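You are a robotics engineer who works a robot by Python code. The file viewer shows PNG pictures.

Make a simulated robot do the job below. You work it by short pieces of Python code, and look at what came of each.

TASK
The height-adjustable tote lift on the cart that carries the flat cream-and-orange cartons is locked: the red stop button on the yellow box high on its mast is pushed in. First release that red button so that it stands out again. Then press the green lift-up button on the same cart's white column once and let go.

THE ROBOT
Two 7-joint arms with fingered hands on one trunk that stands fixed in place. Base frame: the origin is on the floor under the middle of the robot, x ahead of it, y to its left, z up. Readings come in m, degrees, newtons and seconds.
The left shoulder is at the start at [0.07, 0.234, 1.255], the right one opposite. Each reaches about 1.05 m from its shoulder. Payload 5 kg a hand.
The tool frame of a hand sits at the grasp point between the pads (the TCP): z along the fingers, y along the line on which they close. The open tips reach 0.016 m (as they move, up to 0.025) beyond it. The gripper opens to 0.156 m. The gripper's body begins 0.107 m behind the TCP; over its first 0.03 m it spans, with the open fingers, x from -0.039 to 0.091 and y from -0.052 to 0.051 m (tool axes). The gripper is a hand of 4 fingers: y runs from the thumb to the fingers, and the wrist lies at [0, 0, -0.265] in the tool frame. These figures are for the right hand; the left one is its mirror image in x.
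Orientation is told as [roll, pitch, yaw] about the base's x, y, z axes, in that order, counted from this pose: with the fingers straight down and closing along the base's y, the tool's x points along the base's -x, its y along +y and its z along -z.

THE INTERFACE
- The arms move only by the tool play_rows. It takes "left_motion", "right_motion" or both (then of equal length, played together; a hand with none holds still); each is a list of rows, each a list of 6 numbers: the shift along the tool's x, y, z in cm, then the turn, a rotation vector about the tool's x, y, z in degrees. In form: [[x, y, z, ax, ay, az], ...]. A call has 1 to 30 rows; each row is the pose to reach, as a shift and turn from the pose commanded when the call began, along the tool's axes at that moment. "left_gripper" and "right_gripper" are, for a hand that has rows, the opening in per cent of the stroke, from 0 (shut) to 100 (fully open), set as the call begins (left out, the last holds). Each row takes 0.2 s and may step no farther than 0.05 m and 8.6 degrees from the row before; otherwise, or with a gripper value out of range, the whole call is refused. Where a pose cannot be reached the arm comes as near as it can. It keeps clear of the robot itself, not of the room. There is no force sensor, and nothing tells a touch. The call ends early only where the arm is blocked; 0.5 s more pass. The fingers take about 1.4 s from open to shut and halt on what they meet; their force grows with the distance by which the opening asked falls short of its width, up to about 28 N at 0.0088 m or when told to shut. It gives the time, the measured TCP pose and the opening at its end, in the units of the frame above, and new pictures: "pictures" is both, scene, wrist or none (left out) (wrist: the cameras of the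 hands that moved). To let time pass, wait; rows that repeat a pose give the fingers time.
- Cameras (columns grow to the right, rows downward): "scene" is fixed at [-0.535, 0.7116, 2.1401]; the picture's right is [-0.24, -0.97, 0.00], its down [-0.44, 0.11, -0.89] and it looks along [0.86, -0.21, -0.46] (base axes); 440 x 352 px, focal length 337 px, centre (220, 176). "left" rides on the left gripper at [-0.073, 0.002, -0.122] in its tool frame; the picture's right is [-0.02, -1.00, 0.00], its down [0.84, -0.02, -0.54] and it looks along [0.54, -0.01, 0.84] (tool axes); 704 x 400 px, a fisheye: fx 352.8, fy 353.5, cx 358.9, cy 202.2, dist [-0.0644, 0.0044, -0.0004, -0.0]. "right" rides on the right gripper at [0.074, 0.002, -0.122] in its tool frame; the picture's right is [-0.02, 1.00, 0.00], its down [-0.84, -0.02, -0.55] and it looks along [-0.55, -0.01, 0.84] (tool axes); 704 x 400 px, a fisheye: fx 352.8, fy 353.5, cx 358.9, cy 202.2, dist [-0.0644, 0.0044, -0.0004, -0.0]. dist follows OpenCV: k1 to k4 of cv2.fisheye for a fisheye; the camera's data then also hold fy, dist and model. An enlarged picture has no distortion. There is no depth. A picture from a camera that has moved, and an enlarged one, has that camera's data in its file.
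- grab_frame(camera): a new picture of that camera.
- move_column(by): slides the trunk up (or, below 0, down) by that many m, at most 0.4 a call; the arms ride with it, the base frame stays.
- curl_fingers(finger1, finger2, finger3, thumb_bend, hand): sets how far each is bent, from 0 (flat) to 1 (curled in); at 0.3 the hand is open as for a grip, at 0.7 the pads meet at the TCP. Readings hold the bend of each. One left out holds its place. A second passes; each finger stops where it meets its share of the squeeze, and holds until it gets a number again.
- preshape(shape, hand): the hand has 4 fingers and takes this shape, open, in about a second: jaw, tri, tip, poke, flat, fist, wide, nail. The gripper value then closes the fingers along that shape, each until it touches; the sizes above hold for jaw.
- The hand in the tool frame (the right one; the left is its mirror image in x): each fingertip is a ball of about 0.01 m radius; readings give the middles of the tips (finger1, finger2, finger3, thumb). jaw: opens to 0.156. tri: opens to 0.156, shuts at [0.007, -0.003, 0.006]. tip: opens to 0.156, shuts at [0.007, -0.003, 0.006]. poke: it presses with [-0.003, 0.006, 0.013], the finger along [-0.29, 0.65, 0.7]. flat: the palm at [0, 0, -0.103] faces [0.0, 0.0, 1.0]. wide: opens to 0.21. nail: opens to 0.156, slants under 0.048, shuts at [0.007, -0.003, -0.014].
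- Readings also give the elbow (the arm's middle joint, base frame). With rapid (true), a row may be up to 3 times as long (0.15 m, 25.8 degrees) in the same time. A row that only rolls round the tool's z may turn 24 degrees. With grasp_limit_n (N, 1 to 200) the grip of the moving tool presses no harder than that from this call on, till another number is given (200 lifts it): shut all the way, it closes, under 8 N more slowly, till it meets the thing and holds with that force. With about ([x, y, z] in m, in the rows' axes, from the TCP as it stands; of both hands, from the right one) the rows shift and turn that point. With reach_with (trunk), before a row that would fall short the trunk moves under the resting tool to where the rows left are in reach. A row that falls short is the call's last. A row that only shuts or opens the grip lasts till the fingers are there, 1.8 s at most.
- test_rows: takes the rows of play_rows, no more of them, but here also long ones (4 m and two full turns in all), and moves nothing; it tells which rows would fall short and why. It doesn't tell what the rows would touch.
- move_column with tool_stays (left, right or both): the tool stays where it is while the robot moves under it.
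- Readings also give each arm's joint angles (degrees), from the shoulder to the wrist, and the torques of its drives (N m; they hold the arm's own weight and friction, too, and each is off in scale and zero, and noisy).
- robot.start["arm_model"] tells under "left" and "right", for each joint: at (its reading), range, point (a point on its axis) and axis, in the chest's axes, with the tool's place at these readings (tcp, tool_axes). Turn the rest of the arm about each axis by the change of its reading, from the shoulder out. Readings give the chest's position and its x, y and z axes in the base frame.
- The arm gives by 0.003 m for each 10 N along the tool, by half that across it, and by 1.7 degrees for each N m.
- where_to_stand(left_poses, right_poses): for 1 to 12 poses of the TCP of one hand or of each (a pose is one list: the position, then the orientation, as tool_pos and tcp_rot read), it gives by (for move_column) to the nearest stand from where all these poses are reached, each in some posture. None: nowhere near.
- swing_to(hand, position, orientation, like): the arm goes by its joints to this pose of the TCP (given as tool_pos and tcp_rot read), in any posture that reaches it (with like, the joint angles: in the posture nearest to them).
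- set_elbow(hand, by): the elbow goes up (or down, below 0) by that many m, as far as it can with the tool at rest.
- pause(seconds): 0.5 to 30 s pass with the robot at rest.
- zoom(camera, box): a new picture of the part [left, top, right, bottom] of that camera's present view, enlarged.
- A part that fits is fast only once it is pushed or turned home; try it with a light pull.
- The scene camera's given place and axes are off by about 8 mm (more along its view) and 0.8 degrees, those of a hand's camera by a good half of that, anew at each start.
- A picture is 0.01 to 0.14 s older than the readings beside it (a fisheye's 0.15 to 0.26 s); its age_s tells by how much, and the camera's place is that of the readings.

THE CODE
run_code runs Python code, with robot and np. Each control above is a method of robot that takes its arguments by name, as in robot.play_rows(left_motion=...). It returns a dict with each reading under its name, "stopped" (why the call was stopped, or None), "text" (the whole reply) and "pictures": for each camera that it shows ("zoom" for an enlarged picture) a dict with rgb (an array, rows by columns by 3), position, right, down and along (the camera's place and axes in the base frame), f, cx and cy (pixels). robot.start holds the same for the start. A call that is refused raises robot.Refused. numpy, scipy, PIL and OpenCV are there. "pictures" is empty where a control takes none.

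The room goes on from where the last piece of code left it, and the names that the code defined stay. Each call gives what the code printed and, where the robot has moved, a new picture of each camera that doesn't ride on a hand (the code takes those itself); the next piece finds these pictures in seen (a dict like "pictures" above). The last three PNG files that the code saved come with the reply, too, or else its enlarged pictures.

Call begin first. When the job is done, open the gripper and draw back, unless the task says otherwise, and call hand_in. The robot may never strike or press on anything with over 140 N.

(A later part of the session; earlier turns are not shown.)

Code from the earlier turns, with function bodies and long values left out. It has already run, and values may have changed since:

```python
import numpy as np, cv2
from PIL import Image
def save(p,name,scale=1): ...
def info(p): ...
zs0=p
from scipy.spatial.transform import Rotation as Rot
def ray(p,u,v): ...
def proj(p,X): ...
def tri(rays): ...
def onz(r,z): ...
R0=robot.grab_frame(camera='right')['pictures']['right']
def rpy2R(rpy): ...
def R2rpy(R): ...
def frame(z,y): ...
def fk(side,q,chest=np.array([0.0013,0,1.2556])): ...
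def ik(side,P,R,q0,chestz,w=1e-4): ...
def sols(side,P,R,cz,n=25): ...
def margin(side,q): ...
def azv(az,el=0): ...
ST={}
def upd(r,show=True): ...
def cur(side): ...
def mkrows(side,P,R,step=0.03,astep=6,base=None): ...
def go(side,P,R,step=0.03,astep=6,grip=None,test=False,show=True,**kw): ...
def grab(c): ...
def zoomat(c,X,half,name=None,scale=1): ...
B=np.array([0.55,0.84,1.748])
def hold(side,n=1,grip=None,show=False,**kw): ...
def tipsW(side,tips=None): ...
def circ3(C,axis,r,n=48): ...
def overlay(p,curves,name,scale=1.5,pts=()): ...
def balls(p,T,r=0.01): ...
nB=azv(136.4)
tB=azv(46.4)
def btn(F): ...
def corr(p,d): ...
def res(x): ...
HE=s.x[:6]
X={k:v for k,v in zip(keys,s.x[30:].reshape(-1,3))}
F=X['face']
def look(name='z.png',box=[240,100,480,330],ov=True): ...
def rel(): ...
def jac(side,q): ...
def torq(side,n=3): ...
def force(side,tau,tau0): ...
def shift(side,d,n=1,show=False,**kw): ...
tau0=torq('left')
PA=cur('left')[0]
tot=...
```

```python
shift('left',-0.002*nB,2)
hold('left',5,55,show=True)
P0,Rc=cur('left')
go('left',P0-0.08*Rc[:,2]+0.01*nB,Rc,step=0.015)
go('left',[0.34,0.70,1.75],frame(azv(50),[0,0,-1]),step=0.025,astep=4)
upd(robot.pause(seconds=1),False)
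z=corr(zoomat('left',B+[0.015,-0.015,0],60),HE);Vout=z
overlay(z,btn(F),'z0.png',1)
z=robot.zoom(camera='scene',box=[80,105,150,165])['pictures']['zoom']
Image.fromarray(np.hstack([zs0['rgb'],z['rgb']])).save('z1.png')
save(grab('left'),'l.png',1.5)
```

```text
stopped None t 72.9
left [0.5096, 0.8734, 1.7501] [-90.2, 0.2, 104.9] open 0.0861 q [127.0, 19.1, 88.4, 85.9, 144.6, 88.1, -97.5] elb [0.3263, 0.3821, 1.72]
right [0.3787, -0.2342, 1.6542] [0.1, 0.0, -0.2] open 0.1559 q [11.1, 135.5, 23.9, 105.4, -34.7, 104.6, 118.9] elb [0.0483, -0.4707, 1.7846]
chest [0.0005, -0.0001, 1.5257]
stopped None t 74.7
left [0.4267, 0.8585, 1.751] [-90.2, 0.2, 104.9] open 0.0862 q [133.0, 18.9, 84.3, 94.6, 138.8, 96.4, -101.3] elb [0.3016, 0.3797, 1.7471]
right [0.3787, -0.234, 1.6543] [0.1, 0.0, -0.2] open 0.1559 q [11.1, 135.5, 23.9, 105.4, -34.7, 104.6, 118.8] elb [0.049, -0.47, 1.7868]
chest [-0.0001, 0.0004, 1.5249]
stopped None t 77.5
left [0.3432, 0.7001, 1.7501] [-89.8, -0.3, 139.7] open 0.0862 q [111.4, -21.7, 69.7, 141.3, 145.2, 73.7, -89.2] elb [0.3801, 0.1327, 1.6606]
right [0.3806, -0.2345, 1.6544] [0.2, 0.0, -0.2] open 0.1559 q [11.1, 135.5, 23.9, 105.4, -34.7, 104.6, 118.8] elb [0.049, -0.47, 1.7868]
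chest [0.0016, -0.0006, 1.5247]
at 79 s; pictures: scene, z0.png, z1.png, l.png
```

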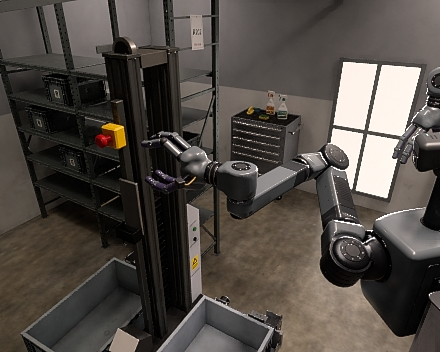

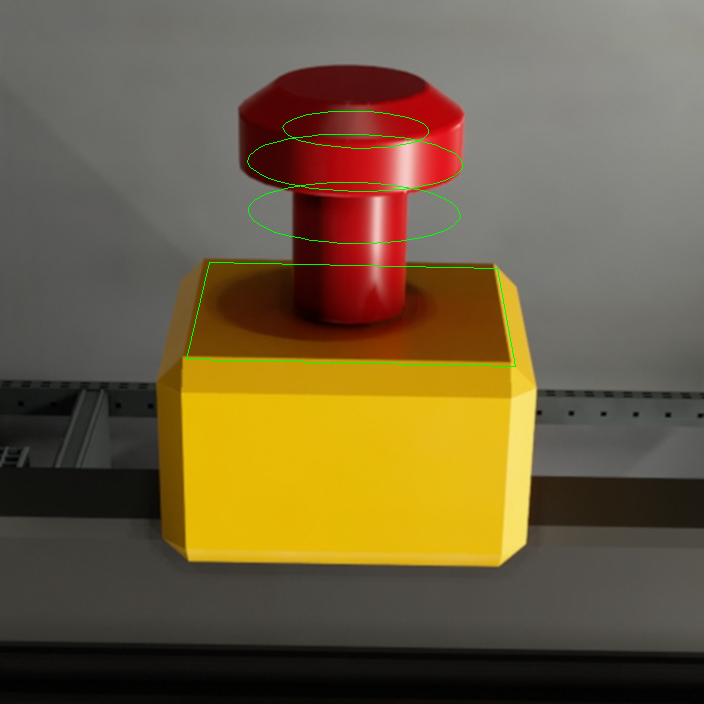

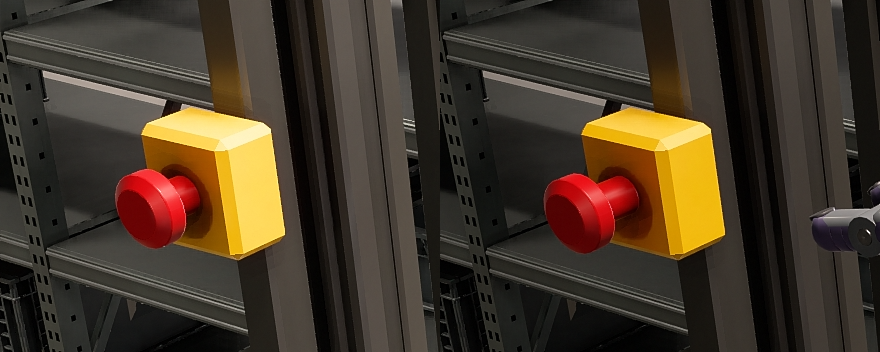

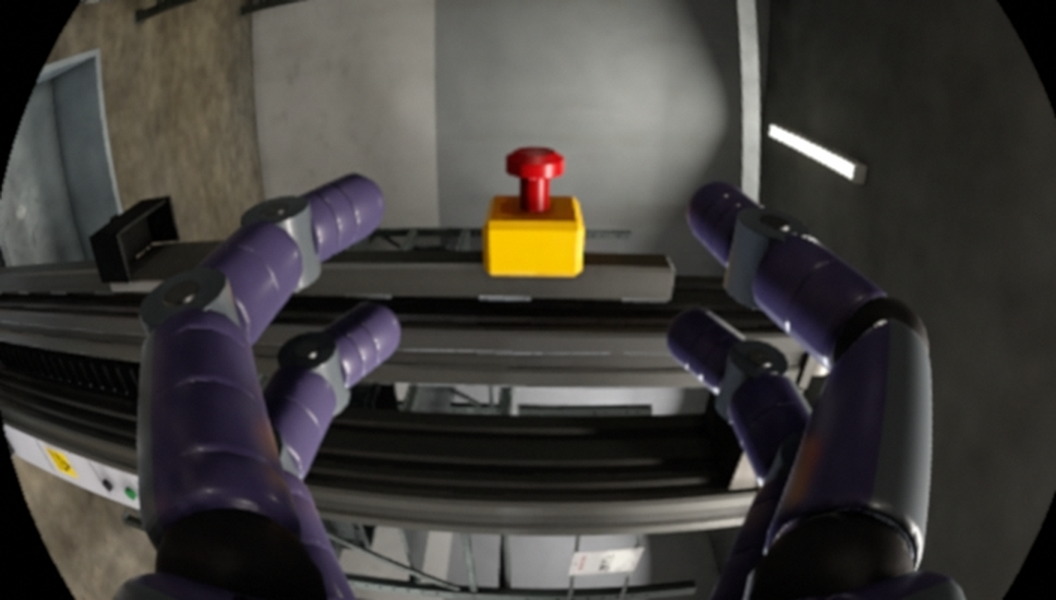

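```python
r=upd(robot.preshape(shape='poke',hand='left'),False);print(r['left_fingertips'],r['left_bend'],r['left_opening'])
robot.pause(seconds=0.5)
save(grab('left'),'l.png',1.5)
z=robot.zoom(camera='scene',box=[130,100,270,220])['pictures']['zoom'];save(z,'z.png',2)
Gb=np.array([0.775,0.514,1.1755])
Rp=frame(tB,nB);print(Rp)
cz=ST['chest position'][2];q0=np.array(ST['left_joint angles'])
for d in (0.22,0.0):
  for czz in (cz,1.4):
    P=Gb-d*tB
    q,e=ik('left',P,Rp,q0,czz);print(d,czz,q.round(0),round(e,4),fk('left',q,np.array([0,0,czz]))[2][3])
go('left',Gb-0.25*tB+[0,0,0.1],Rp,test=True)
```

```text
[[-0.0215, 0.0122, -0.0353], [0.0221, 0.0123, -0.0381], [0.0224, -0.0116, -0.0394], [-0.0012, 0.0021, 0.006]] [0.79, 0.81, 0.81, 0.31] 0.0
[[ 0.     -0.7242  0.6896]
 [ 0.      0.6896  0.7242]
 [-1.      0.      0.    ]]
0.22 1.5238 [-15.  -0.  -8. 118.  97.  54. -16.] 0.0 [0.0099 0.2275 1.1762]
0.22 1.4 [-13.  -7.  -5. 132. 107.  52. -38.] 0.0 [0.0237 0.1892 1.053 ]
0.0 1.5238 [ 17. -18.  31.  92.  91.  18. -27.] 0.0 [0.1973 0.1419 1.2078]
0.0 1.4 [ 21. -22.  35. 104. 126.  19. -68.] 0.0 [0.2158 0.1193 1.0998]
left hand would fall short: row 2, 3, 4, 5, 6, 7, 8, 9, 10, 11, 12, 13, 14, 15, 16, 17, 18, 19, 20, 21, 22 (row 2: joint 4, 5 at its end (1 is at the shoulder); short by 0.018 m and 2.0 degrees; another posture of the arm reaches the last pose; with reach_with the robot looks for a place from which the rows are in reach)
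left fingertips at the last pose, as now bent (base frame): [[0.567, 0.316, 1.297], [0.567, 0.316, 1.253], [0.587, 0.299, 1.253], [0.608, 0.34, 1.275]]
at 81 s; pictures: scene, l.png, z.png
```

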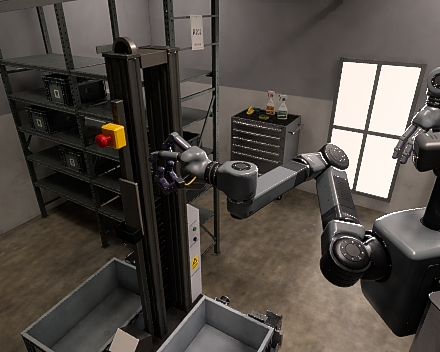

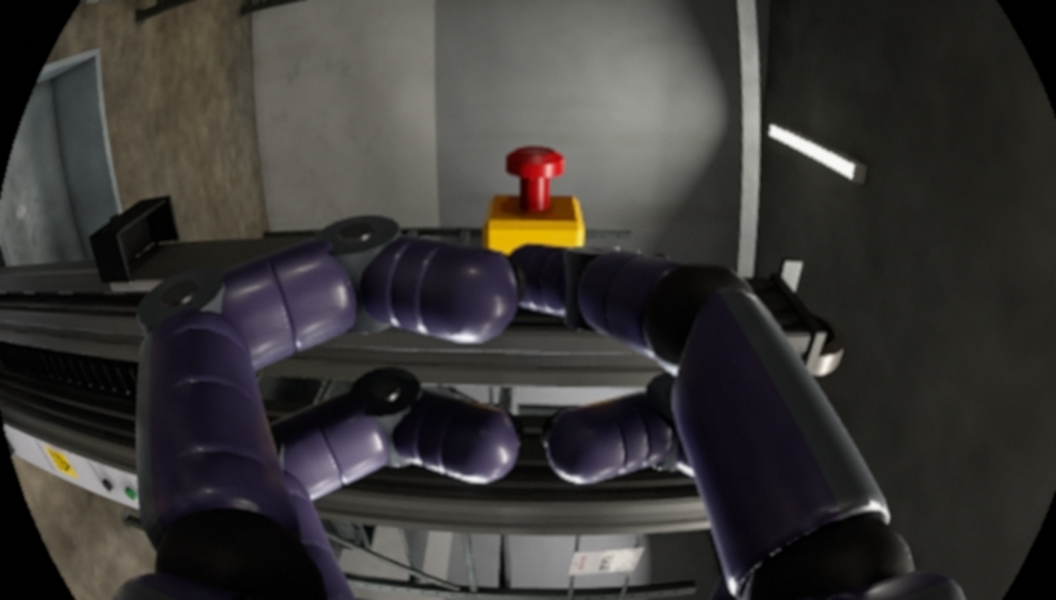

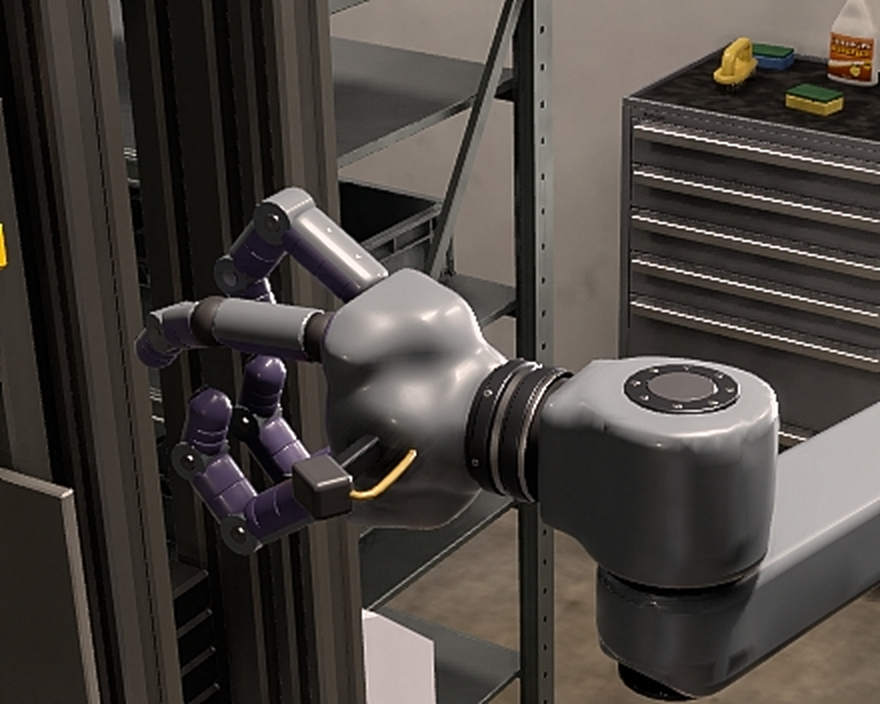

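```python
Pw=Gb-0.22*tB+[0,0,0.03]
for czz in (1.52,1.35):
    print(czz)
    S=sols('left',Pw,Rp,czz,20)
    for q in sorted(S,key=lambda q:-margin('left',q))[:8]:
        q2,e=ik('left',Gb,Rp,q,czz)
        path=[fk('left',q0+(q-q0)*t,np.array([0,0,czz])) for t in np.linspace(0,1,15)]
        print(q.round(0),round(margin('left',q)),path[-1][2][3],q2.round(0),'max t',round(max(p[0]@tB for p in path),3))
print(Gb@tB, cur('left')[0]@tB, X['bt']@tB)
Pc,Rc=cur('left')
go('left',[0.38,0.70,1.45],frame(azv(50),[0,0,-1]),test=True)
go('left',[0.38,0.66,1.3],frame(azv(50),[0,0,-1]),test=True)
```

```text
1.52
[ 14.  48. -45. 120. 133.  98.  -2.] 17 [0.1551 0.4803 1.2826] [ 26.  46. -39.  89. 140.  72.   5.] max t 0.748
[  61.   55. -111.  109.  -21. -111. -144.] 4 [0.2639 0.5019 1.398 ] [  65.   53. -110.   79.  -18.  -82. -138.] max t 0.743
[   6.   41.  -45.  105.  -57.  -90. -170.] 2 [0.1231 0.4444 1.2421] [  21.   41.  -42.   75.  -51.  -67. -160.] max t 0.767
[-16. -22.   1. 122.  88.  37. -24.] 1 [0.009  0.1051 1.1971] [ 11.  -4.  17.  92. 103.  31. -24.] max t 0.829
[-16. -22.   1. 122.  88.  36. -23.] 1 [0.0093 0.103  1.1979] [ 11.  -5.  18.  92. 103.  31. -24.] max t 0.829
[ 104.   27. -146.  109. -156.  111.   55.] 1 [0.388  0.3778 1.5712] [  97.   32. -146.   78. -163.   83.   49.] max t 0.743
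[  78.   50. -131.  111.   -9. -114. -134.] 1 [0.3045 0.4879 1.4503] [  81.   49. -134.   81.   -6.  -84. -129.] max t 0.743
[-16. -22.   1. 122.  88.  36. -23.] 1 [0.0093 0.1024 1.1981] [ 11.  -5.  18.  92. 103.  31. -24.] max t 0.829
1.35
[ -2.  11. -18. 120. -70. -71. 155.] 17 [0.0898 0.292  1.0026] [ 15.  20.  -7.  91. -59. -55. 163.] max t 0.767
[  2.  27. -14. 136. 128.  84. -36.] 8 [0.1102 0.3869 1.0348] [ 16.  32.  -4. 106. 141.  63. -30.] max t 0.753
[ -2.  18. -10. 137. 123.  76. -41.] 7 [0.0909 0.3337 1.0123] [ 14.  24.   1. 106. 137.  58. -35.] max t 0.762
[ -3.  12.  -9. 137. 121.  72. -43.] 7 [0.0818 0.3031 1.0043] [ 14.  20.   4. 106. 136.  56. -38.] max t 0.766
[ 12.  42. -38. 121. -49. -95. 170.] 2 [0.1537 0.4556 1.0888] [ 18.  34. -19.  92. -49. -64. 171.] max t 0.743
[  80.   63. -111.  127.  -14. -113. -157.] 2 [0.2503 0.5337 1.3059] [  82.   64. -111.   98.  -11.  -83. -153.] max t 0.743
[  85.   63. -117.  127.  -11. -114. -155.] 1 [0.2551 0.5325 1.3193] [  87.   64. -117.   98.  -10.  -83. -151.] max t 0.743
[ -49.  146.   33.  124. -148.  107.   44.] 1 [0.3157 0.4158 1.526 ] [ -56.  142.   25.   96. -158.   80.   41.] max t 0.743
0.9066794831740024 0.7424081010331076 0.9496606200820547
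left hand would fall short: row 3, 4, 5, 6, 7, 8, 9, 10, 11 (row 3: joint 4, 5 at its end (1 is at the shoulder); short by 0.025 m and 0.0 degrees; another posture of the arm reaches the last pose; with reach_with the robot looks for a place from which the rows are in reach)
left fingertips at the last pose, as now bent (base frame): [[0.336, 0.685, 1.436], [0.37, 0.657, 1.436], [0.371, 0.658, 1.462], [0.383, 0.707, 1.449]]
left hand would fall short: row 2, 3, 4, 5, 6, 7, 8, 9, 10, 11, 12, 13, 14, 15, 16 (row 2: joint 4, 5 at its end (1 is at the shoulder); short by 0.008 m and 0.0 degrees; another posture of the arm reaches the last pose; with reach_with the robot looks for a place from which the rows are in reach)
left fingertips at the last pose, as now bent (base frame): [[0.337, 0.645, 1.286], [0.371, 0.617, 1.286], [0.372, 0.618, 1.312], [0.383, 0.666, 1.299]]
at 81 s; pictures: scene
```

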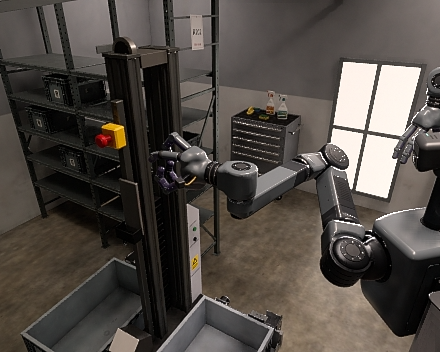

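```python
go('left',[0.27,0.68,1.75],frame(azv(35),[0,0,-1]),step=0.02,astep=3)
q0=np.array(ST['left_joint angles']);cz=ST['chest position'][2]
Pw=Gb-0.24*tB+[0,0,0.02]
q,e=ik('left',Pw,Rp,np.array([5,30,-30,122,125,85,-10.]),cz);print(q,e)
path=[fk('left',q0+(q-q0)*t,np.array([0,0,cz])) for t in np.linspace(0,1,9)]
for p in path: print(p[0],round(p[0]@tB,3),p[2][3],p[2][5])
print(robot.where_to_stand(left_poses=[list(Pw)+list(R2rpy(Rp)),list(Gb)+list(R2rpy(Rp))])['text'])
```

```text
stopped None t 82.8
left [0.269, 0.683, 1.7492] [-90.2, 0.0, 125.6] open 0.0 q [122.9, -6.8, 65.3, 141.4, 136.3, 102.7, -99.8] elb [0.3572, 0.2194, 1.7297]
right [0.3787, -0.2334, 1.654] [0.1, -0.1, -0.2] open 0.1559 q [11.2, 135.4, 23.8, 105.7, -34.8, 104.4, 118.9] elb [0.0477, -0.4683, 1.786]
chest [-0.0007, 0.0006, 1.5266]
[ -1.2772  35.2978 -30.8632 120.705  119.6309  87.8821  -8.3636] 6.85643788102844e-09
[0.2692 0.6821 1.7488] 0.68 [0.3584 0.2216 1.7297] [0.0536 0.5285 1.7478]
[0.2627 0.6914 1.7686] 0.682 [0.3999 0.2505 1.6506] [0.0819 0.5013 1.8035]
[0.2877 0.6793 1.7993] 0.69 [0.4182 0.278  1.5627] [0.1487 0.4596 1.849 ]
[0.351  0.6471 1.8192] 0.711 [0.4115 0.3043 1.4732] [0.2493 0.4064 1.8617]
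[0.4461 0.5978 1.8032] 0.741 [0.3804 0.3295 1.3892] [0.3662 0.3462 1.8219]
[0.5519 0.5363 1.7311] 0.769 [0.3276 0.3537 1.3176] [0.4712 0.2844 1.7207]
[0.6364 0.4685 1.5954] 0.778 [0.2574 0.3773 1.2645] [0.5321 0.2271 1.5644]
[0.6645 0.4008 1.407 ] 0.749 [0.1762 0.4003 1.2343] [0.5215 0.1801 1.377 ]
[0.6082 0.3402 1.1955] 0.666 [0.0915 0.4229 1.2296] [0.4257 0.1485 1.1956]
solution.py:74: UserWarning: Gimbal lock detected. Setting third angle to zero since it is not possible to uniquely determine all angles.
by: 0.0
at 83 s; pictures: scene
```

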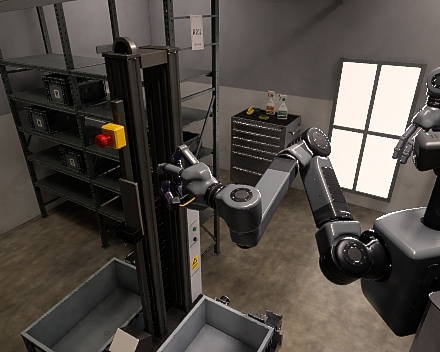

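```python
Rp=frame(azv(46.4,-10),nB)
Pw=Gb-0.24*tB+[0,0,0.03]
q,e=ik('left',Pw,Rp,q,cz);print(q,e)
r=upd(robot.swing_to(hand='left',position=list(Pw),orientation=list(R2rpy(Rp)),like=list(q)))
upd(robot.pause(seconds=0.5),False)
L2=grab('left');save(L2,'l.png',1.5);print(proj(L2,Gb))
W=[corr(zoomat('left',Gb+[0,0,-0.03],70,'z0.png'),HE)]
```

```text
[ -1.3086  35.1183 -24.9752 125.8283 132.7093  88.9974 -15.7951] 2.0442744907895812e-08
stopped None t 90.0
left [0.6108, 0.3409, 1.2065] [-0.8, -80.0, 47.2] open 0.0 q [-2.6, 33.1, -23.3, 125.9, 131.4, 87.4, -17.1] elb [0.0855, 0.4141, 1.2236]
right [0.3791, -0.2336, 1.6538] [0.1, 0.0, -0.2] open 0.1559 q [11.2, 135.5, 23.8, 105.5, -34.7, 104.5, 118.9] elb [0.0493, -0.471, 1.7869]
chest [0.001, 0.0002, 1.5258]
[359.6664  57.7885]
at 91 s; pictures: scene, l.png, z0.png
```

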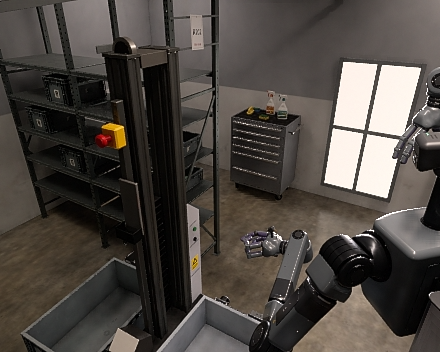

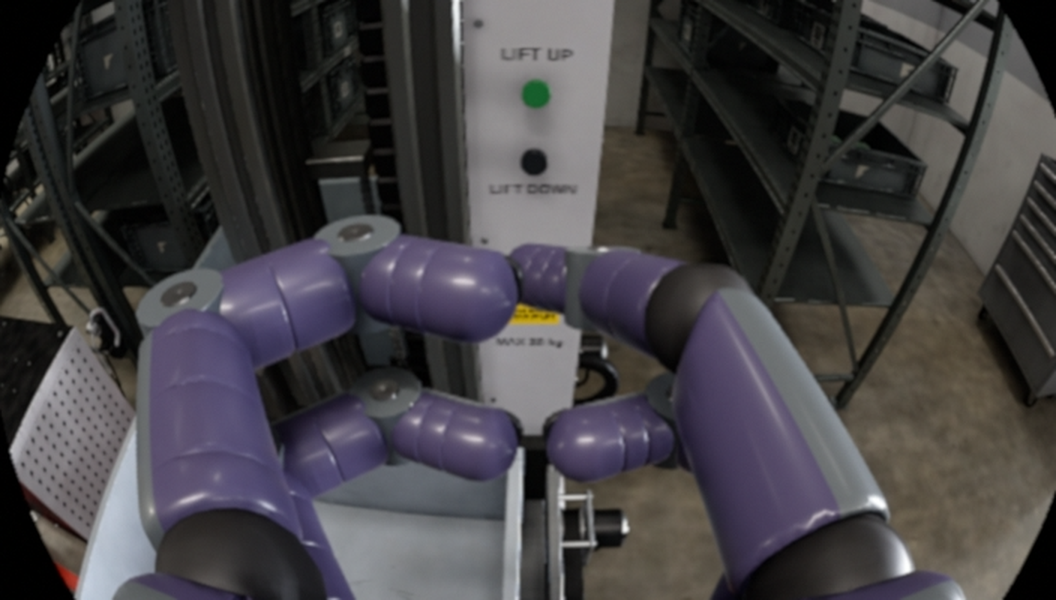

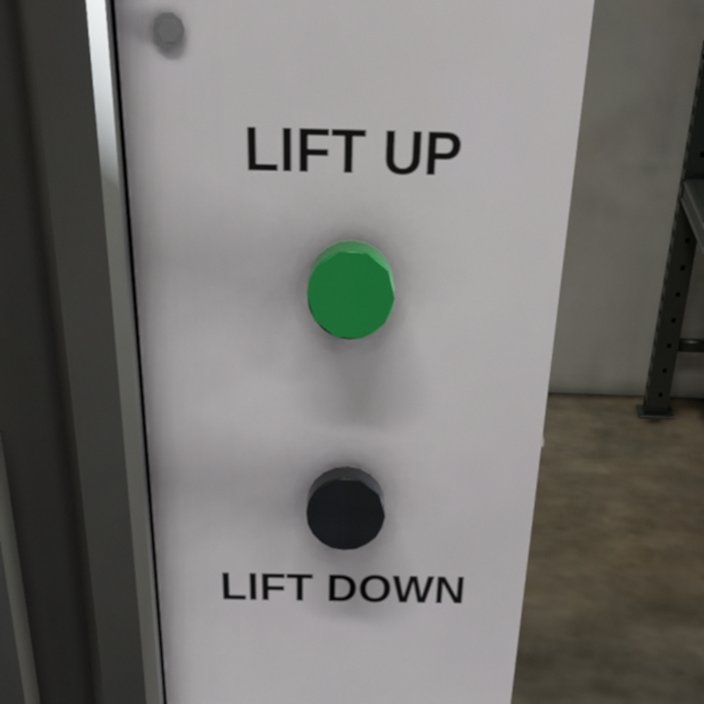

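```python
for i,(P,R) in enumerate([(Gb-0.13*tB-0.10*nB+[0,0,-0.01],frame(azv(66,-10),nB)),(Gb-0.09*tB+[0,0,0.0],Rp)]):
    go('left',P,R,step=0.025,astep=4)
    upd(robot.pause(seconds=0.7),False)
    W.append(corr(zoomat('left',Gb+[0,0,-0.025],75,f'z{i}.png'),HE))
save(grab('left'),'l.png',1.5)
```

```text
stopped None t 92.4
left [0.7553, 0.3487, 1.1633] [20.0, -79.5, 45.8] open 0.0 q [26.6, 11.2, -26.5, 81.2, 120.8, 92.0, -14.1] elb [0.2535, 0.2887, 1.2277]
right [0.3794, -0.234, 1.6538] [0.1, 0.0, -0.2] open 0.1559 q [11.1, 135.5, 23.9, 105.4, -34.7, 104.6, 118.8] elb [0.0499, -0.4692, 1.7842]
chest [0.0006, -0.0007, 1.5248]
stopped None t 94.5
left [0.7125, 0.4512, 1.1731] [0.6, -79.8, 46.0] open 0.0 q [6.3, 34.2, -15.9, 106.1, 139.8, 71.5, -14.9] elb [0.1338, 0.4225, 1.2389]
right [0.3779, -0.2322, 1.6553] [0.1, -0.1, -0.2] open 0.1559 q [11.2, 135.5, 23.9, 105.5, -34.7, 104.5, 118.8] elb [0.0499, -0.4692, 1.7842]
chest [-0.0013, 0.0011, 1.526]
at 95 s; pictures: scene, z0.png, z1.png, l.png
```

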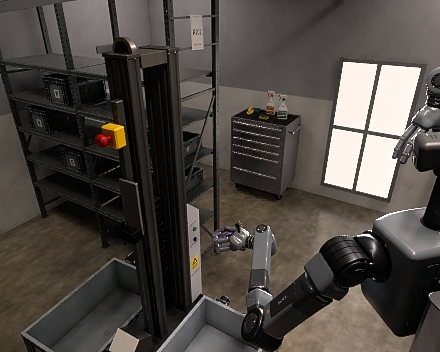

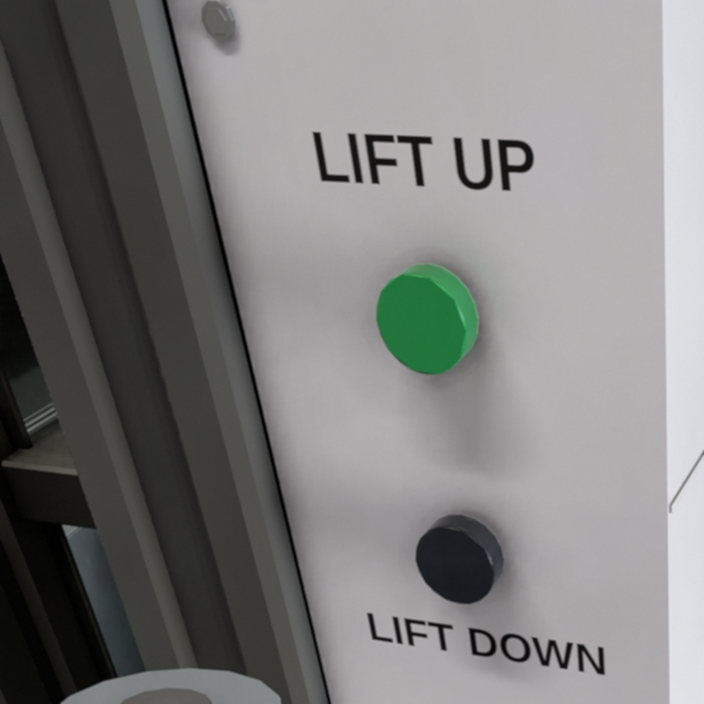

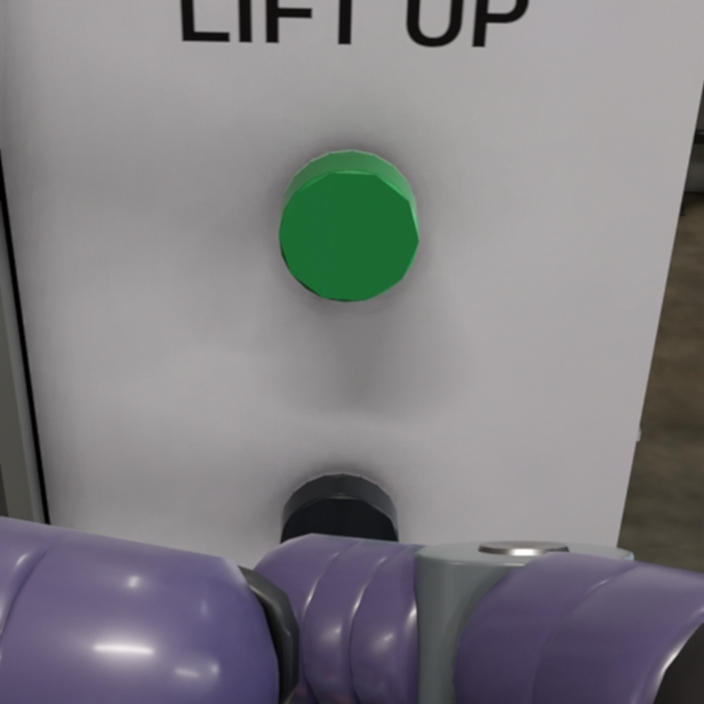

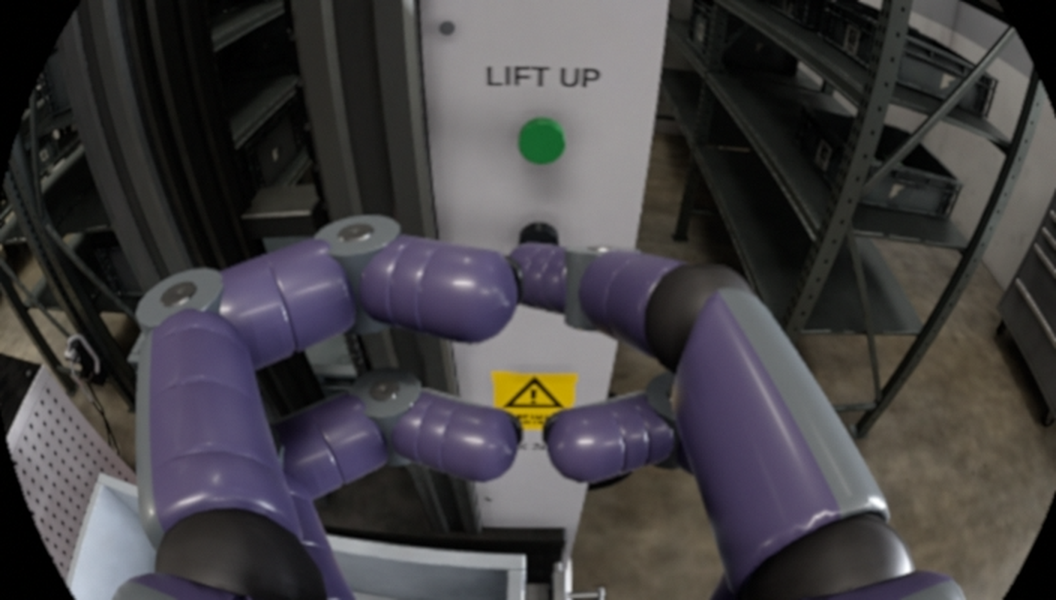

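```python
o2={'g':[(351,295),(421,325),(349,236)],'L':[(249,170),(322,180),(182,40)],'P':[(430,175),(506,190),(478,46)],'gtopback':[(351,240),(425,264),(350,150)],'gtopfront':[(351,251),(415,274),(349,170)]}
Y={}
for k,o in o2.items():
    Y[k],e=tri([ray(c,*uv) for c,uv in zip(W,o)]);print(k,Y[k],e,'t',round(Y[k]@tB,4))
Y['k'],e=tri([ray(W[0],346,514),ray(W[1],456,565)]);print(Y['k'],e,Y['k']@tB)
d=(Y['g']-W[2]['position'])@W[2]['along'];print('dia',139/W[2]['f']*d)
print(ST['left_fingertips'])
Gf=Y['g']
z=corr(robot.zoom(camera='left',box=[280,60,440,240])['pictures']['zoom'],HE)
overlay(z,balls(z,tipsW('left'))+[circ3(Gf,tB,0.011)],'z.png')
```

```text
g [0.7889 0.5281 1.1649] [0.0006, 0.0001, 0.0006] t 0.9265
L [0.778  0.553  1.1898] [0.0006, 0.0003, 0.0004] t 0.937
P [0.8098 0.5234 1.1897] [0.0005, 0.0002, 0.0004] t 0.9375
gtopback [0.7929 0.5326 1.1758] [0.0005, 0.0001, 0.0006] t 0.9325
gtopfront [0.7893 0.5288 1.175 ] [0.0006, 0.0002, 0.0004] t 0.9273
[0.7895 0.5289 1.1054] [0.0005, 0.0005] 0.9274273387428718
dia 0.021189846463392774
[[-0.0222, 0.0125, -0.0403], [0.022, 0.0129, -0.0403], [0.022, -0.0134, -0.0385], [0.0006, 0.0003, 0.0055]]
at 95 s; pictures: z.png
```

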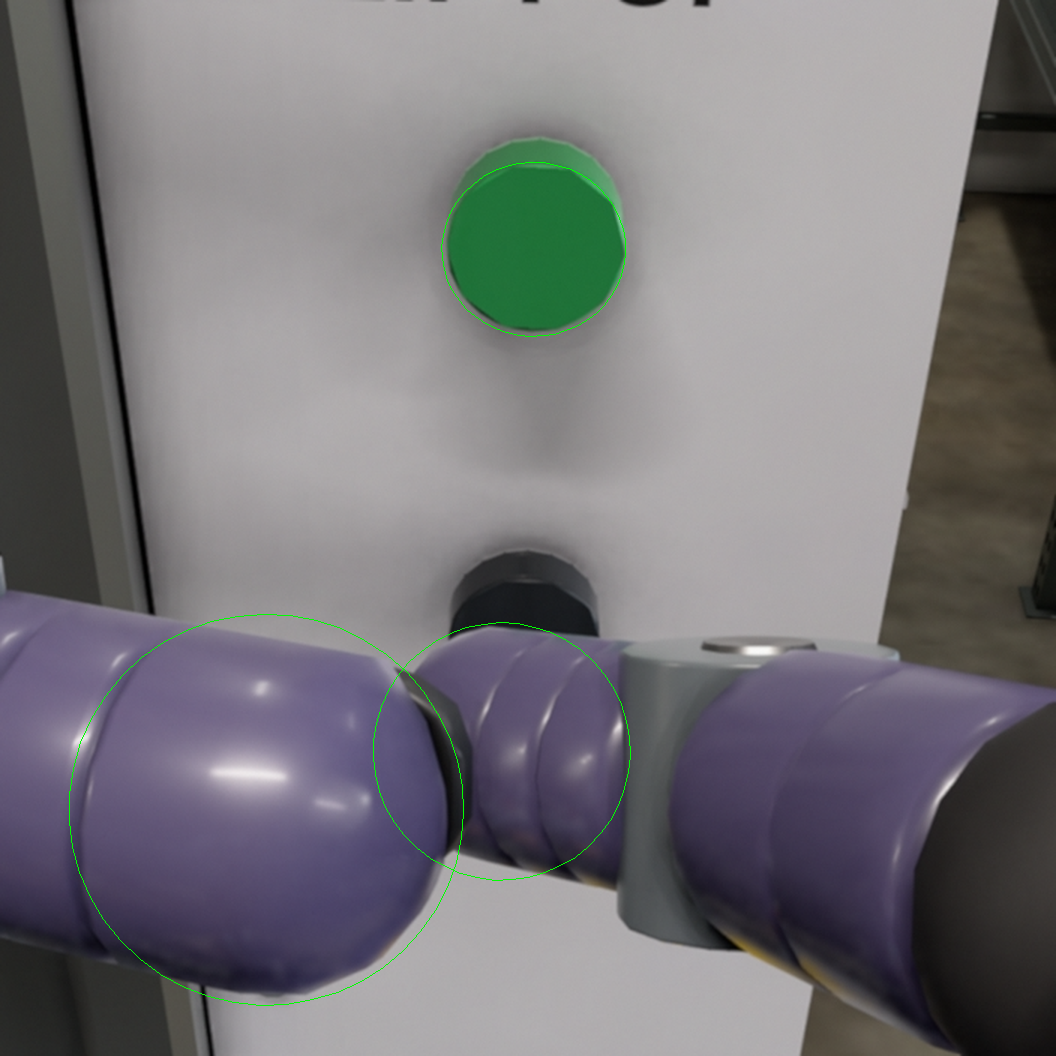

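```python
tipo=np.array([0.0,0.001,0.006])
Pc=Gf+0.0005*tB-0.010*tB-Rp@tipo   # TCP at first touch
go('left',Pc-0.025*tB,Rp,step=0.015)
go('left',Pc-0.006*tB,Rp,step=0.005)
tau0=torq('left',2)
def relg(): 
    t=tipsW('left')[3]-Gf; return np.array([t@tB+0.01,t@nB,t[2]])*1000
print(relg())
BOX=[290,60,430,240]
z=corr(robot.zoom(camera='left',box=BOX)['pictures']['zoom'],HE);Z0=z
overlay(z,balls(z,tipsW('left')[3:])+[circ3(Gf,tB,0.0106)],'z.png')
SB=[165,205,235,265]
zs=robot.zoom(camera='scene',box=SB)['pictures']['zoom'];save(zs,'z2.png',2);ZS0=zs
TB=[150,270,290,352]
T0=robot.zoom(camera='scene',box=TB)['pictures']['zoom'];save(T0,'z3.png',2)
```

```text
stopped None t 96.7
left [0.7636, 0.4963, 1.1661] [-1.6, -80.1, 47.8] open 0.0 q [12.6, 33.4, -14.7, 94.9, 140.9, 63.6, -14.1] elb [0.1656, 0.4203, 1.2436]
right [0.378, -0.2352, 1.6542] [0.2, 0.0, -0.2] open 0.1559 q [11.1, 135.5, 23.9, 105.5, -34.7, 104.5, 118.8] elb [0.0499, -0.4692, 1.7842]
chest [-0.0004, -0.0005, 1.5253]
stopped None t 98.5
left [0.7736, 0.5143, 1.166] [1.2, -80.0, 45.2] open 0.0 q [14.4, 34.3, -14.7, 92.1, 142.3, 62.0, -14.4] elb [0.1742, 0.4247, 1.2465]
right [0.3779, -0.2334, 1.6538] [0.1, 0.0, -0.2] open 0.1559 q [11.2, 135.5, 23.9, 105.5, -34.7, 104.5, 118.8] elb [0.0499, -0.4692, 1.7842]
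chest [0.0005, 0.0003, 1.5253]
[-5.6266  1.5253 -0.3192]
at 100 s; pictures: scene, z.png, z2.png, z3.png
```

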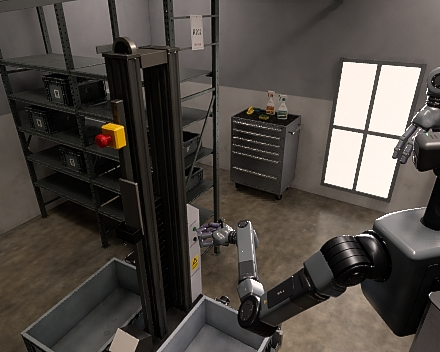

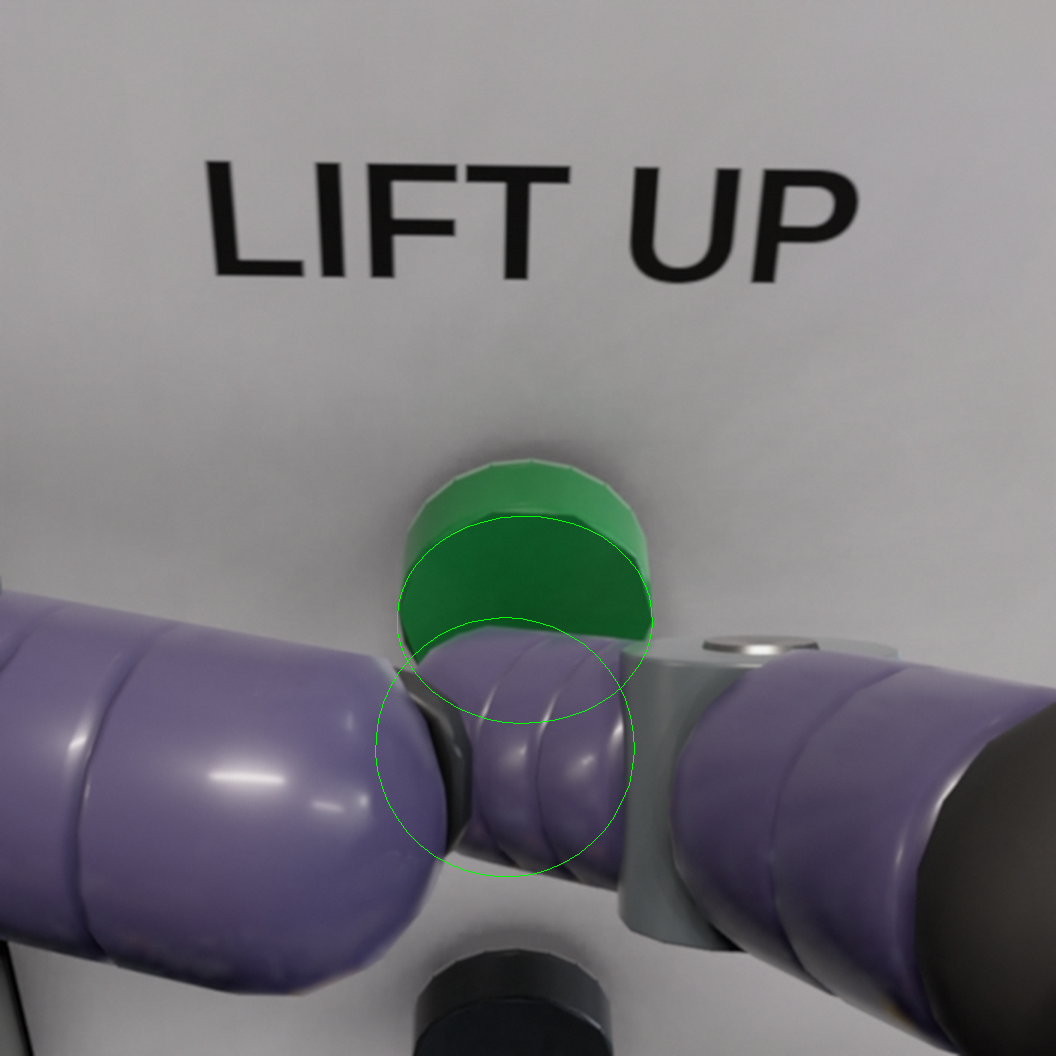

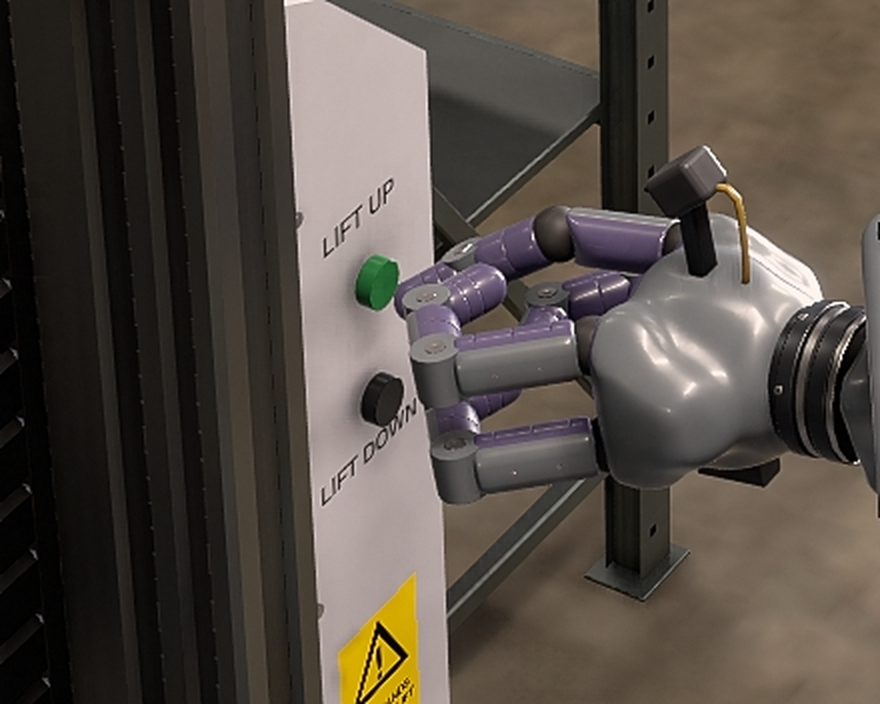

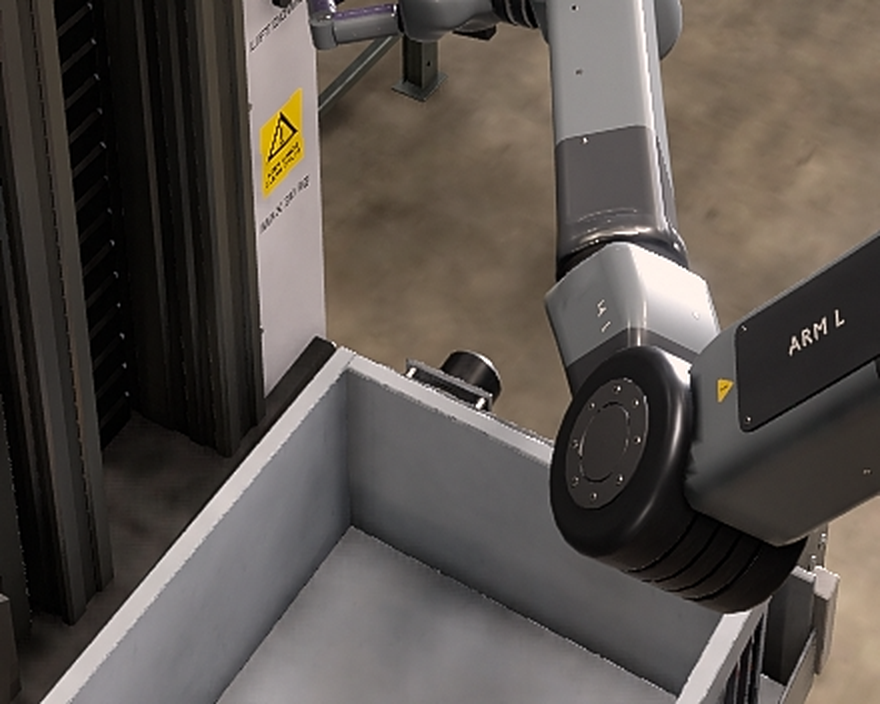

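```python
def travel(z):
    a=z['rgb'].astype(int)
    g=(a[...,1]>a[...,0]+25)&(a[...,1]>a[...,2]+12)
    cols=np.where(g.sum(0)>20)[0];c=int((cols.min()+cols.max())/2)
    top=np.where(g[:,c-8:c+8].mean(1)>0.5)[0].min()
    prof=a[top+4:top+70,c-10:c+10,1].mean(1);edge=top+4+int(np.argmin(prof[3:]-prof[:-3]))+2
    dark=(a[:top-25].sum(2)<150)[:,320:370]
    txt=np.where(dark.sum(1)>3)[0].max()
    return top-txt,edge-txt
def totediff():
    t=robot.zoom(camera='scene',box=TB)['pictures']['zoom']
    a=cv2.GaussianBlur(t['rgb'][160:340,30:200].astype(float),(5,5),0);b=cv2.GaussianBlur(T0['rgb'][160:340,30:200].astype(float),(5,5),0)
    return float((np.abs(a-b).max(2)>35).mean())
shift('left',-0.002*nB,1)
print('base',travel(Z0),totediff())
PA=cur('left')[0];log=[];frames=[Z0['rgb']];sfr=[ZS0['rgb']];cmd=0;b0=travel(Z0);released=False
for st in (5,3,3,3,3,3):
    r=shift('left',st/1000*tB,2);cmd+=st
    tau=np.array(ST['left_joint torques']);f=force('left',tau,tau0)
    z=robot.zoom(camera='left',box=BOX)['pictures']['zoom'];frames.append(z['rgb'])
    sfr.append(robot.zoom(camera='scene',box=SB)['pictures']['zoom']['rgb'])
    try: tv=travel(z)
    except Exception as ex: tv=(np.nan,np.nan)
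    td=totediff();d=(b0[1]-tv[1])/6.0
    print(cmd,r['stopped'],'t',ST['clock'],'moved',round((cur('left')[0]-PA)@tB*1000,1),'F',np.round([f@tB,f@nB,f[2]],1),'px',tv,'travel mm',round(d,1),'tote',round(td,3),relg().round(1))
    log.append(d)
    if td>0.04 or (len(log)>1 and d>2.5 and d-log[-2]<0.5):
        shift('left',-0.04*tB,2,show=True);released=True;break
    if f@tB>16 or r['stopped']: break
print('released',released)
Image.fromarray(np.hstack([f[80:520,200:500] for f in frames])).save('z.png')
Image.fromarray(np.hstack([cv2.resize(f[80:220,140:240],None,fx=3,fy=3,interpolation=cv2.INTER_CUBIC) for f in sfr])).save('z2.png')
```

```text
base (np.int64(123), np.int64(158)) 0.0
5 None t 101.4 moved 6.5 F [ 1.2 -0.4 -0.2] px (np.int64(117), np.int64(153)) travel mm 0.8 tote 0.0 [ 1.6 -1.1  0.9]
8 None t 102.3 moved 7.8 F [ 2.8 -0.8 -0. ] px (np.int64(109), np.int64(146)) travel mm 2.0 tote 0.0 [ 2.8 -1.2 -0.2]
11 None t 103.4 moved 9.1 F [5.1 0.1 0.6] px (np.int64(171), np.int64(207)) travel mm -8.2 tote 0.0 [ 3.1 -2.3  1.6]
14 None t 104.4 moved 9.3 F [11.  -1.8 -0.5] px (np.int64(171), np.int64(208)) travel mm -8.3 tote 0.0 [ 3.3 -2.2  1.1]
17 None t 105.0 moved 9.0 F [14.8 -1.5  0. ] px (np.int64(170), np.int64(207)) travel mm -8.2 tote 0.0 [ 2.7 -2.8  0.3]
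20 None t 105.9 moved 9.5 F [19.2 -0.3  0.5] px (np.int64(171), np.int64(208)) travel mm -8.3 tote 0.0 [ 3.  -2.4  0.9]
released False
at 106 s; pictures: scene
```

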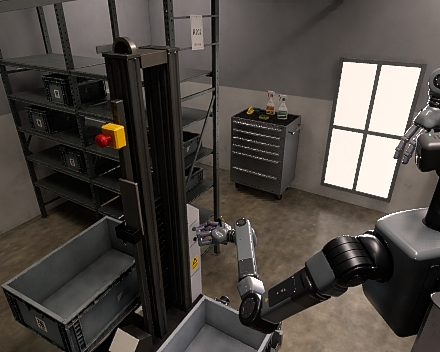

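```python
shift('left',-0.06*tB,3,show=True)
s1=grab('scene')
upd(robot.pause(seconds=2),False)
s2=grab('scene')
Image.fromarray(np.hstack([s1['rgb'],s2['rgb']])).resize((1760,704),Image.LANCZOS).save('after.png')
Image.fromarray(np.hstack([f[80:520,200:500] for f in frames])).save('press_l.png')
z=corr(zoomat('left',Gf,70,'green.png'),HE)
```

```text
stopped None t 107.7
left [0.7482, 0.4823, 1.165] [1.0, -79.9, 45.2] open 0.0 q [10.6, 34.1, -15.3, 98.5, 141.2, 66.3, -14.5] elb [0.1581, 0.4234, 1.2411]
right [0.3789, -0.234, 1.6537] [0.0, 0.0, 0.0] open 0.1559 q [11.1, 135.6, 23.9, 105.4, -34.6, 104.6, 118.8] elb [0.0499, -0.4692, 1.7842]
chest [0.0, -0.0, 1.5255]
at 110 s; pictures: scene, after.png, green.png
```

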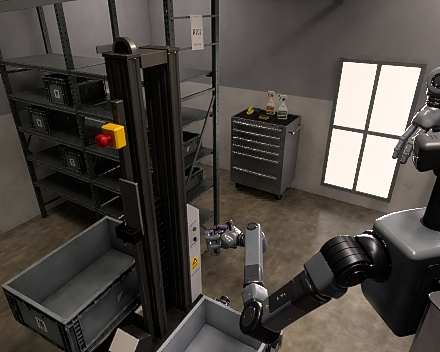

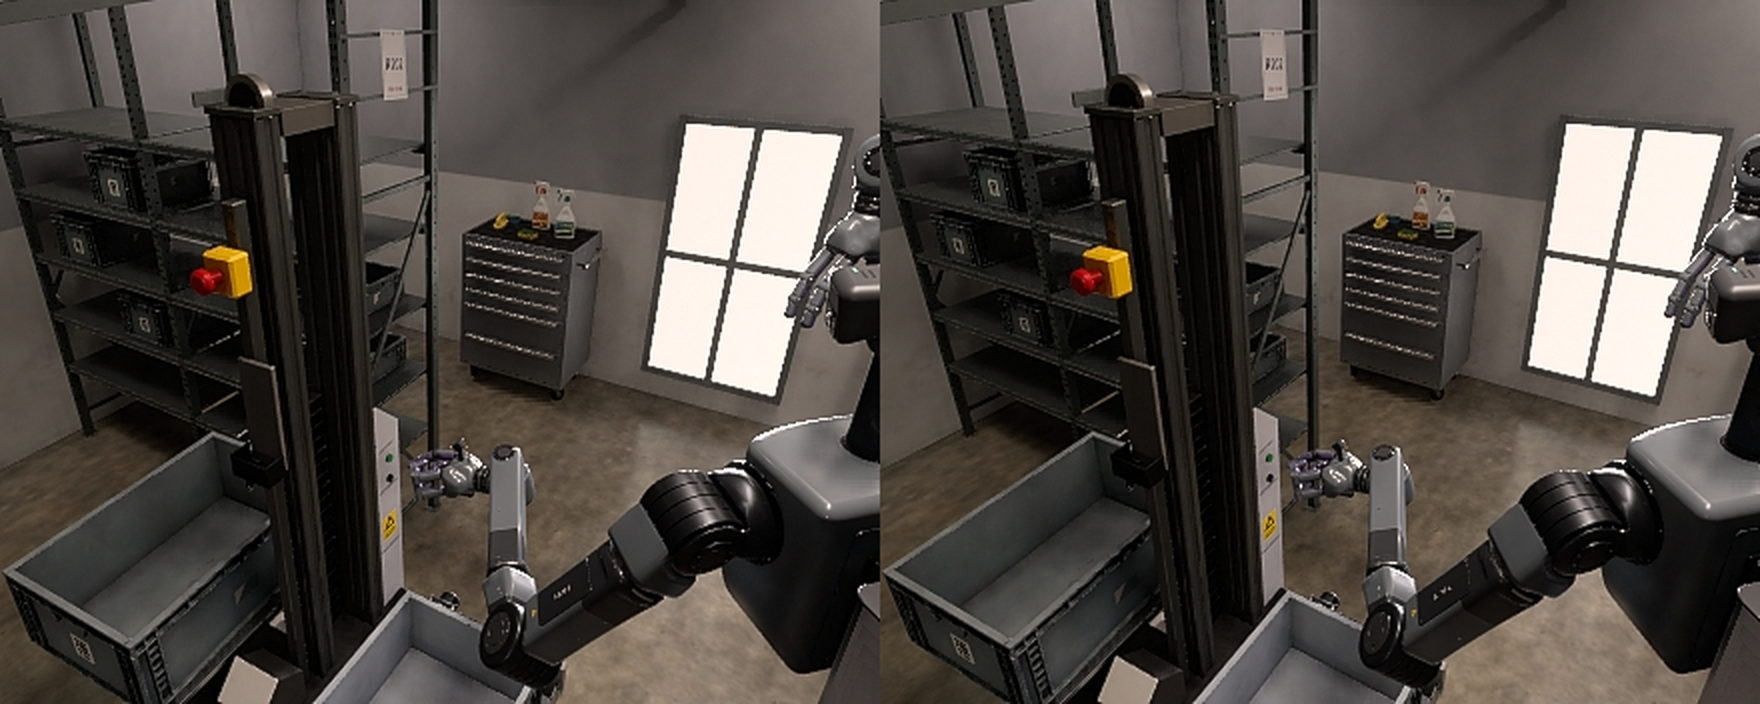

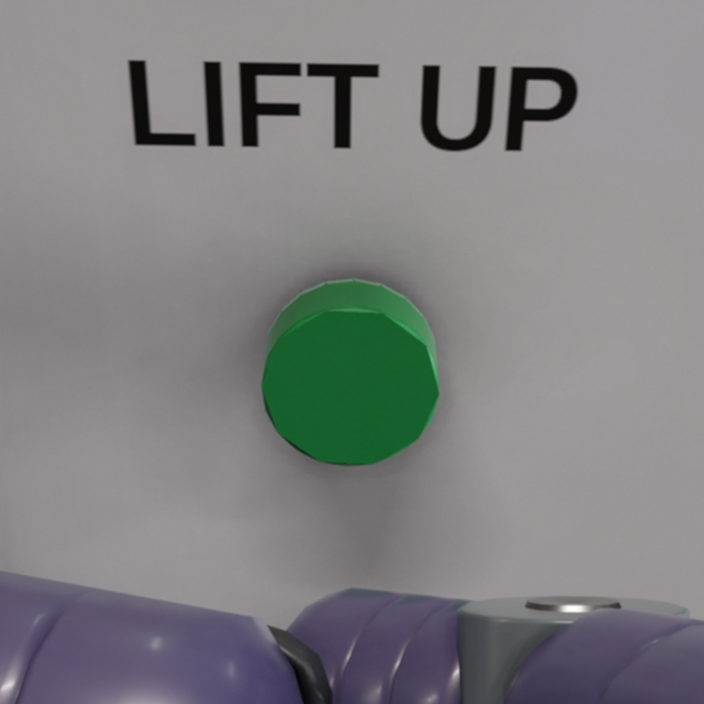

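```python
overlay(z,[circ3(Gf,tB,0.0106)],'green_check.png',1)
go('left',Gf-0.25*tB-0.03*nB+[0,0,0.02],Rp,step=0.025)
upd(robot.preshape(shape='jaw',hand='left'),False)
hold('left',2,100,show=True)
upd(robot.pause(seconds=2),False)
zz=robot.zoom(camera='scene',box=[80,105,150,165])['pictures']['zoom']
Image.fromarray(np.hstack([zs0['rgb'],zz['rgb']])).save('red_final.png')
rr=grab('right')
Image.fromarray(np.vstack([R0['rgb'],rr['rgb']])).save('right_final.png')
```

```text
stopped None t 112.3
left [0.6391, 0.3248, 1.1874] [2.0, -80.1, 44.6] open 0.0 q [1.3, 28.1, -25.2, 119.3, 128.6, 85.2, -17.4] elb [0.1053, 0.385, 1.2089]
right [0.3779, -0.2346, 1.6533] [0.1, -0.1, 0.0] open 0.1559 q [11.1, 135.6, 23.9, 105.4, -34.6, 104.6, 118.8] elb [0.0499, -0.4692, 1.7842]
chest [0.0003, -0.0003, 1.5246]
stopped None t 113.8
left [0.6384, 0.3257, 1.1863] [2.0, -80.1, 44.5] open 0.1538 q [1.3, 28.0, -25.3, 119.2, 128.6, 85.1, -17.4] elb [0.1072, 0.3836, 1.2075]
right [0.3791, -0.2341, 1.6544] [0.0, 0.0, 0.0] open 0.1559 q [11.1, 135.6, 23.9, 105.4, -34.6, 104.6, 118.8] elb [0.0499, -0.4692, 1.7842]
chest [0.0006, 0.0004, 1.5257]
at 116 s; pictures: scene, green_check.png, red_final.png, right_final.png
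```

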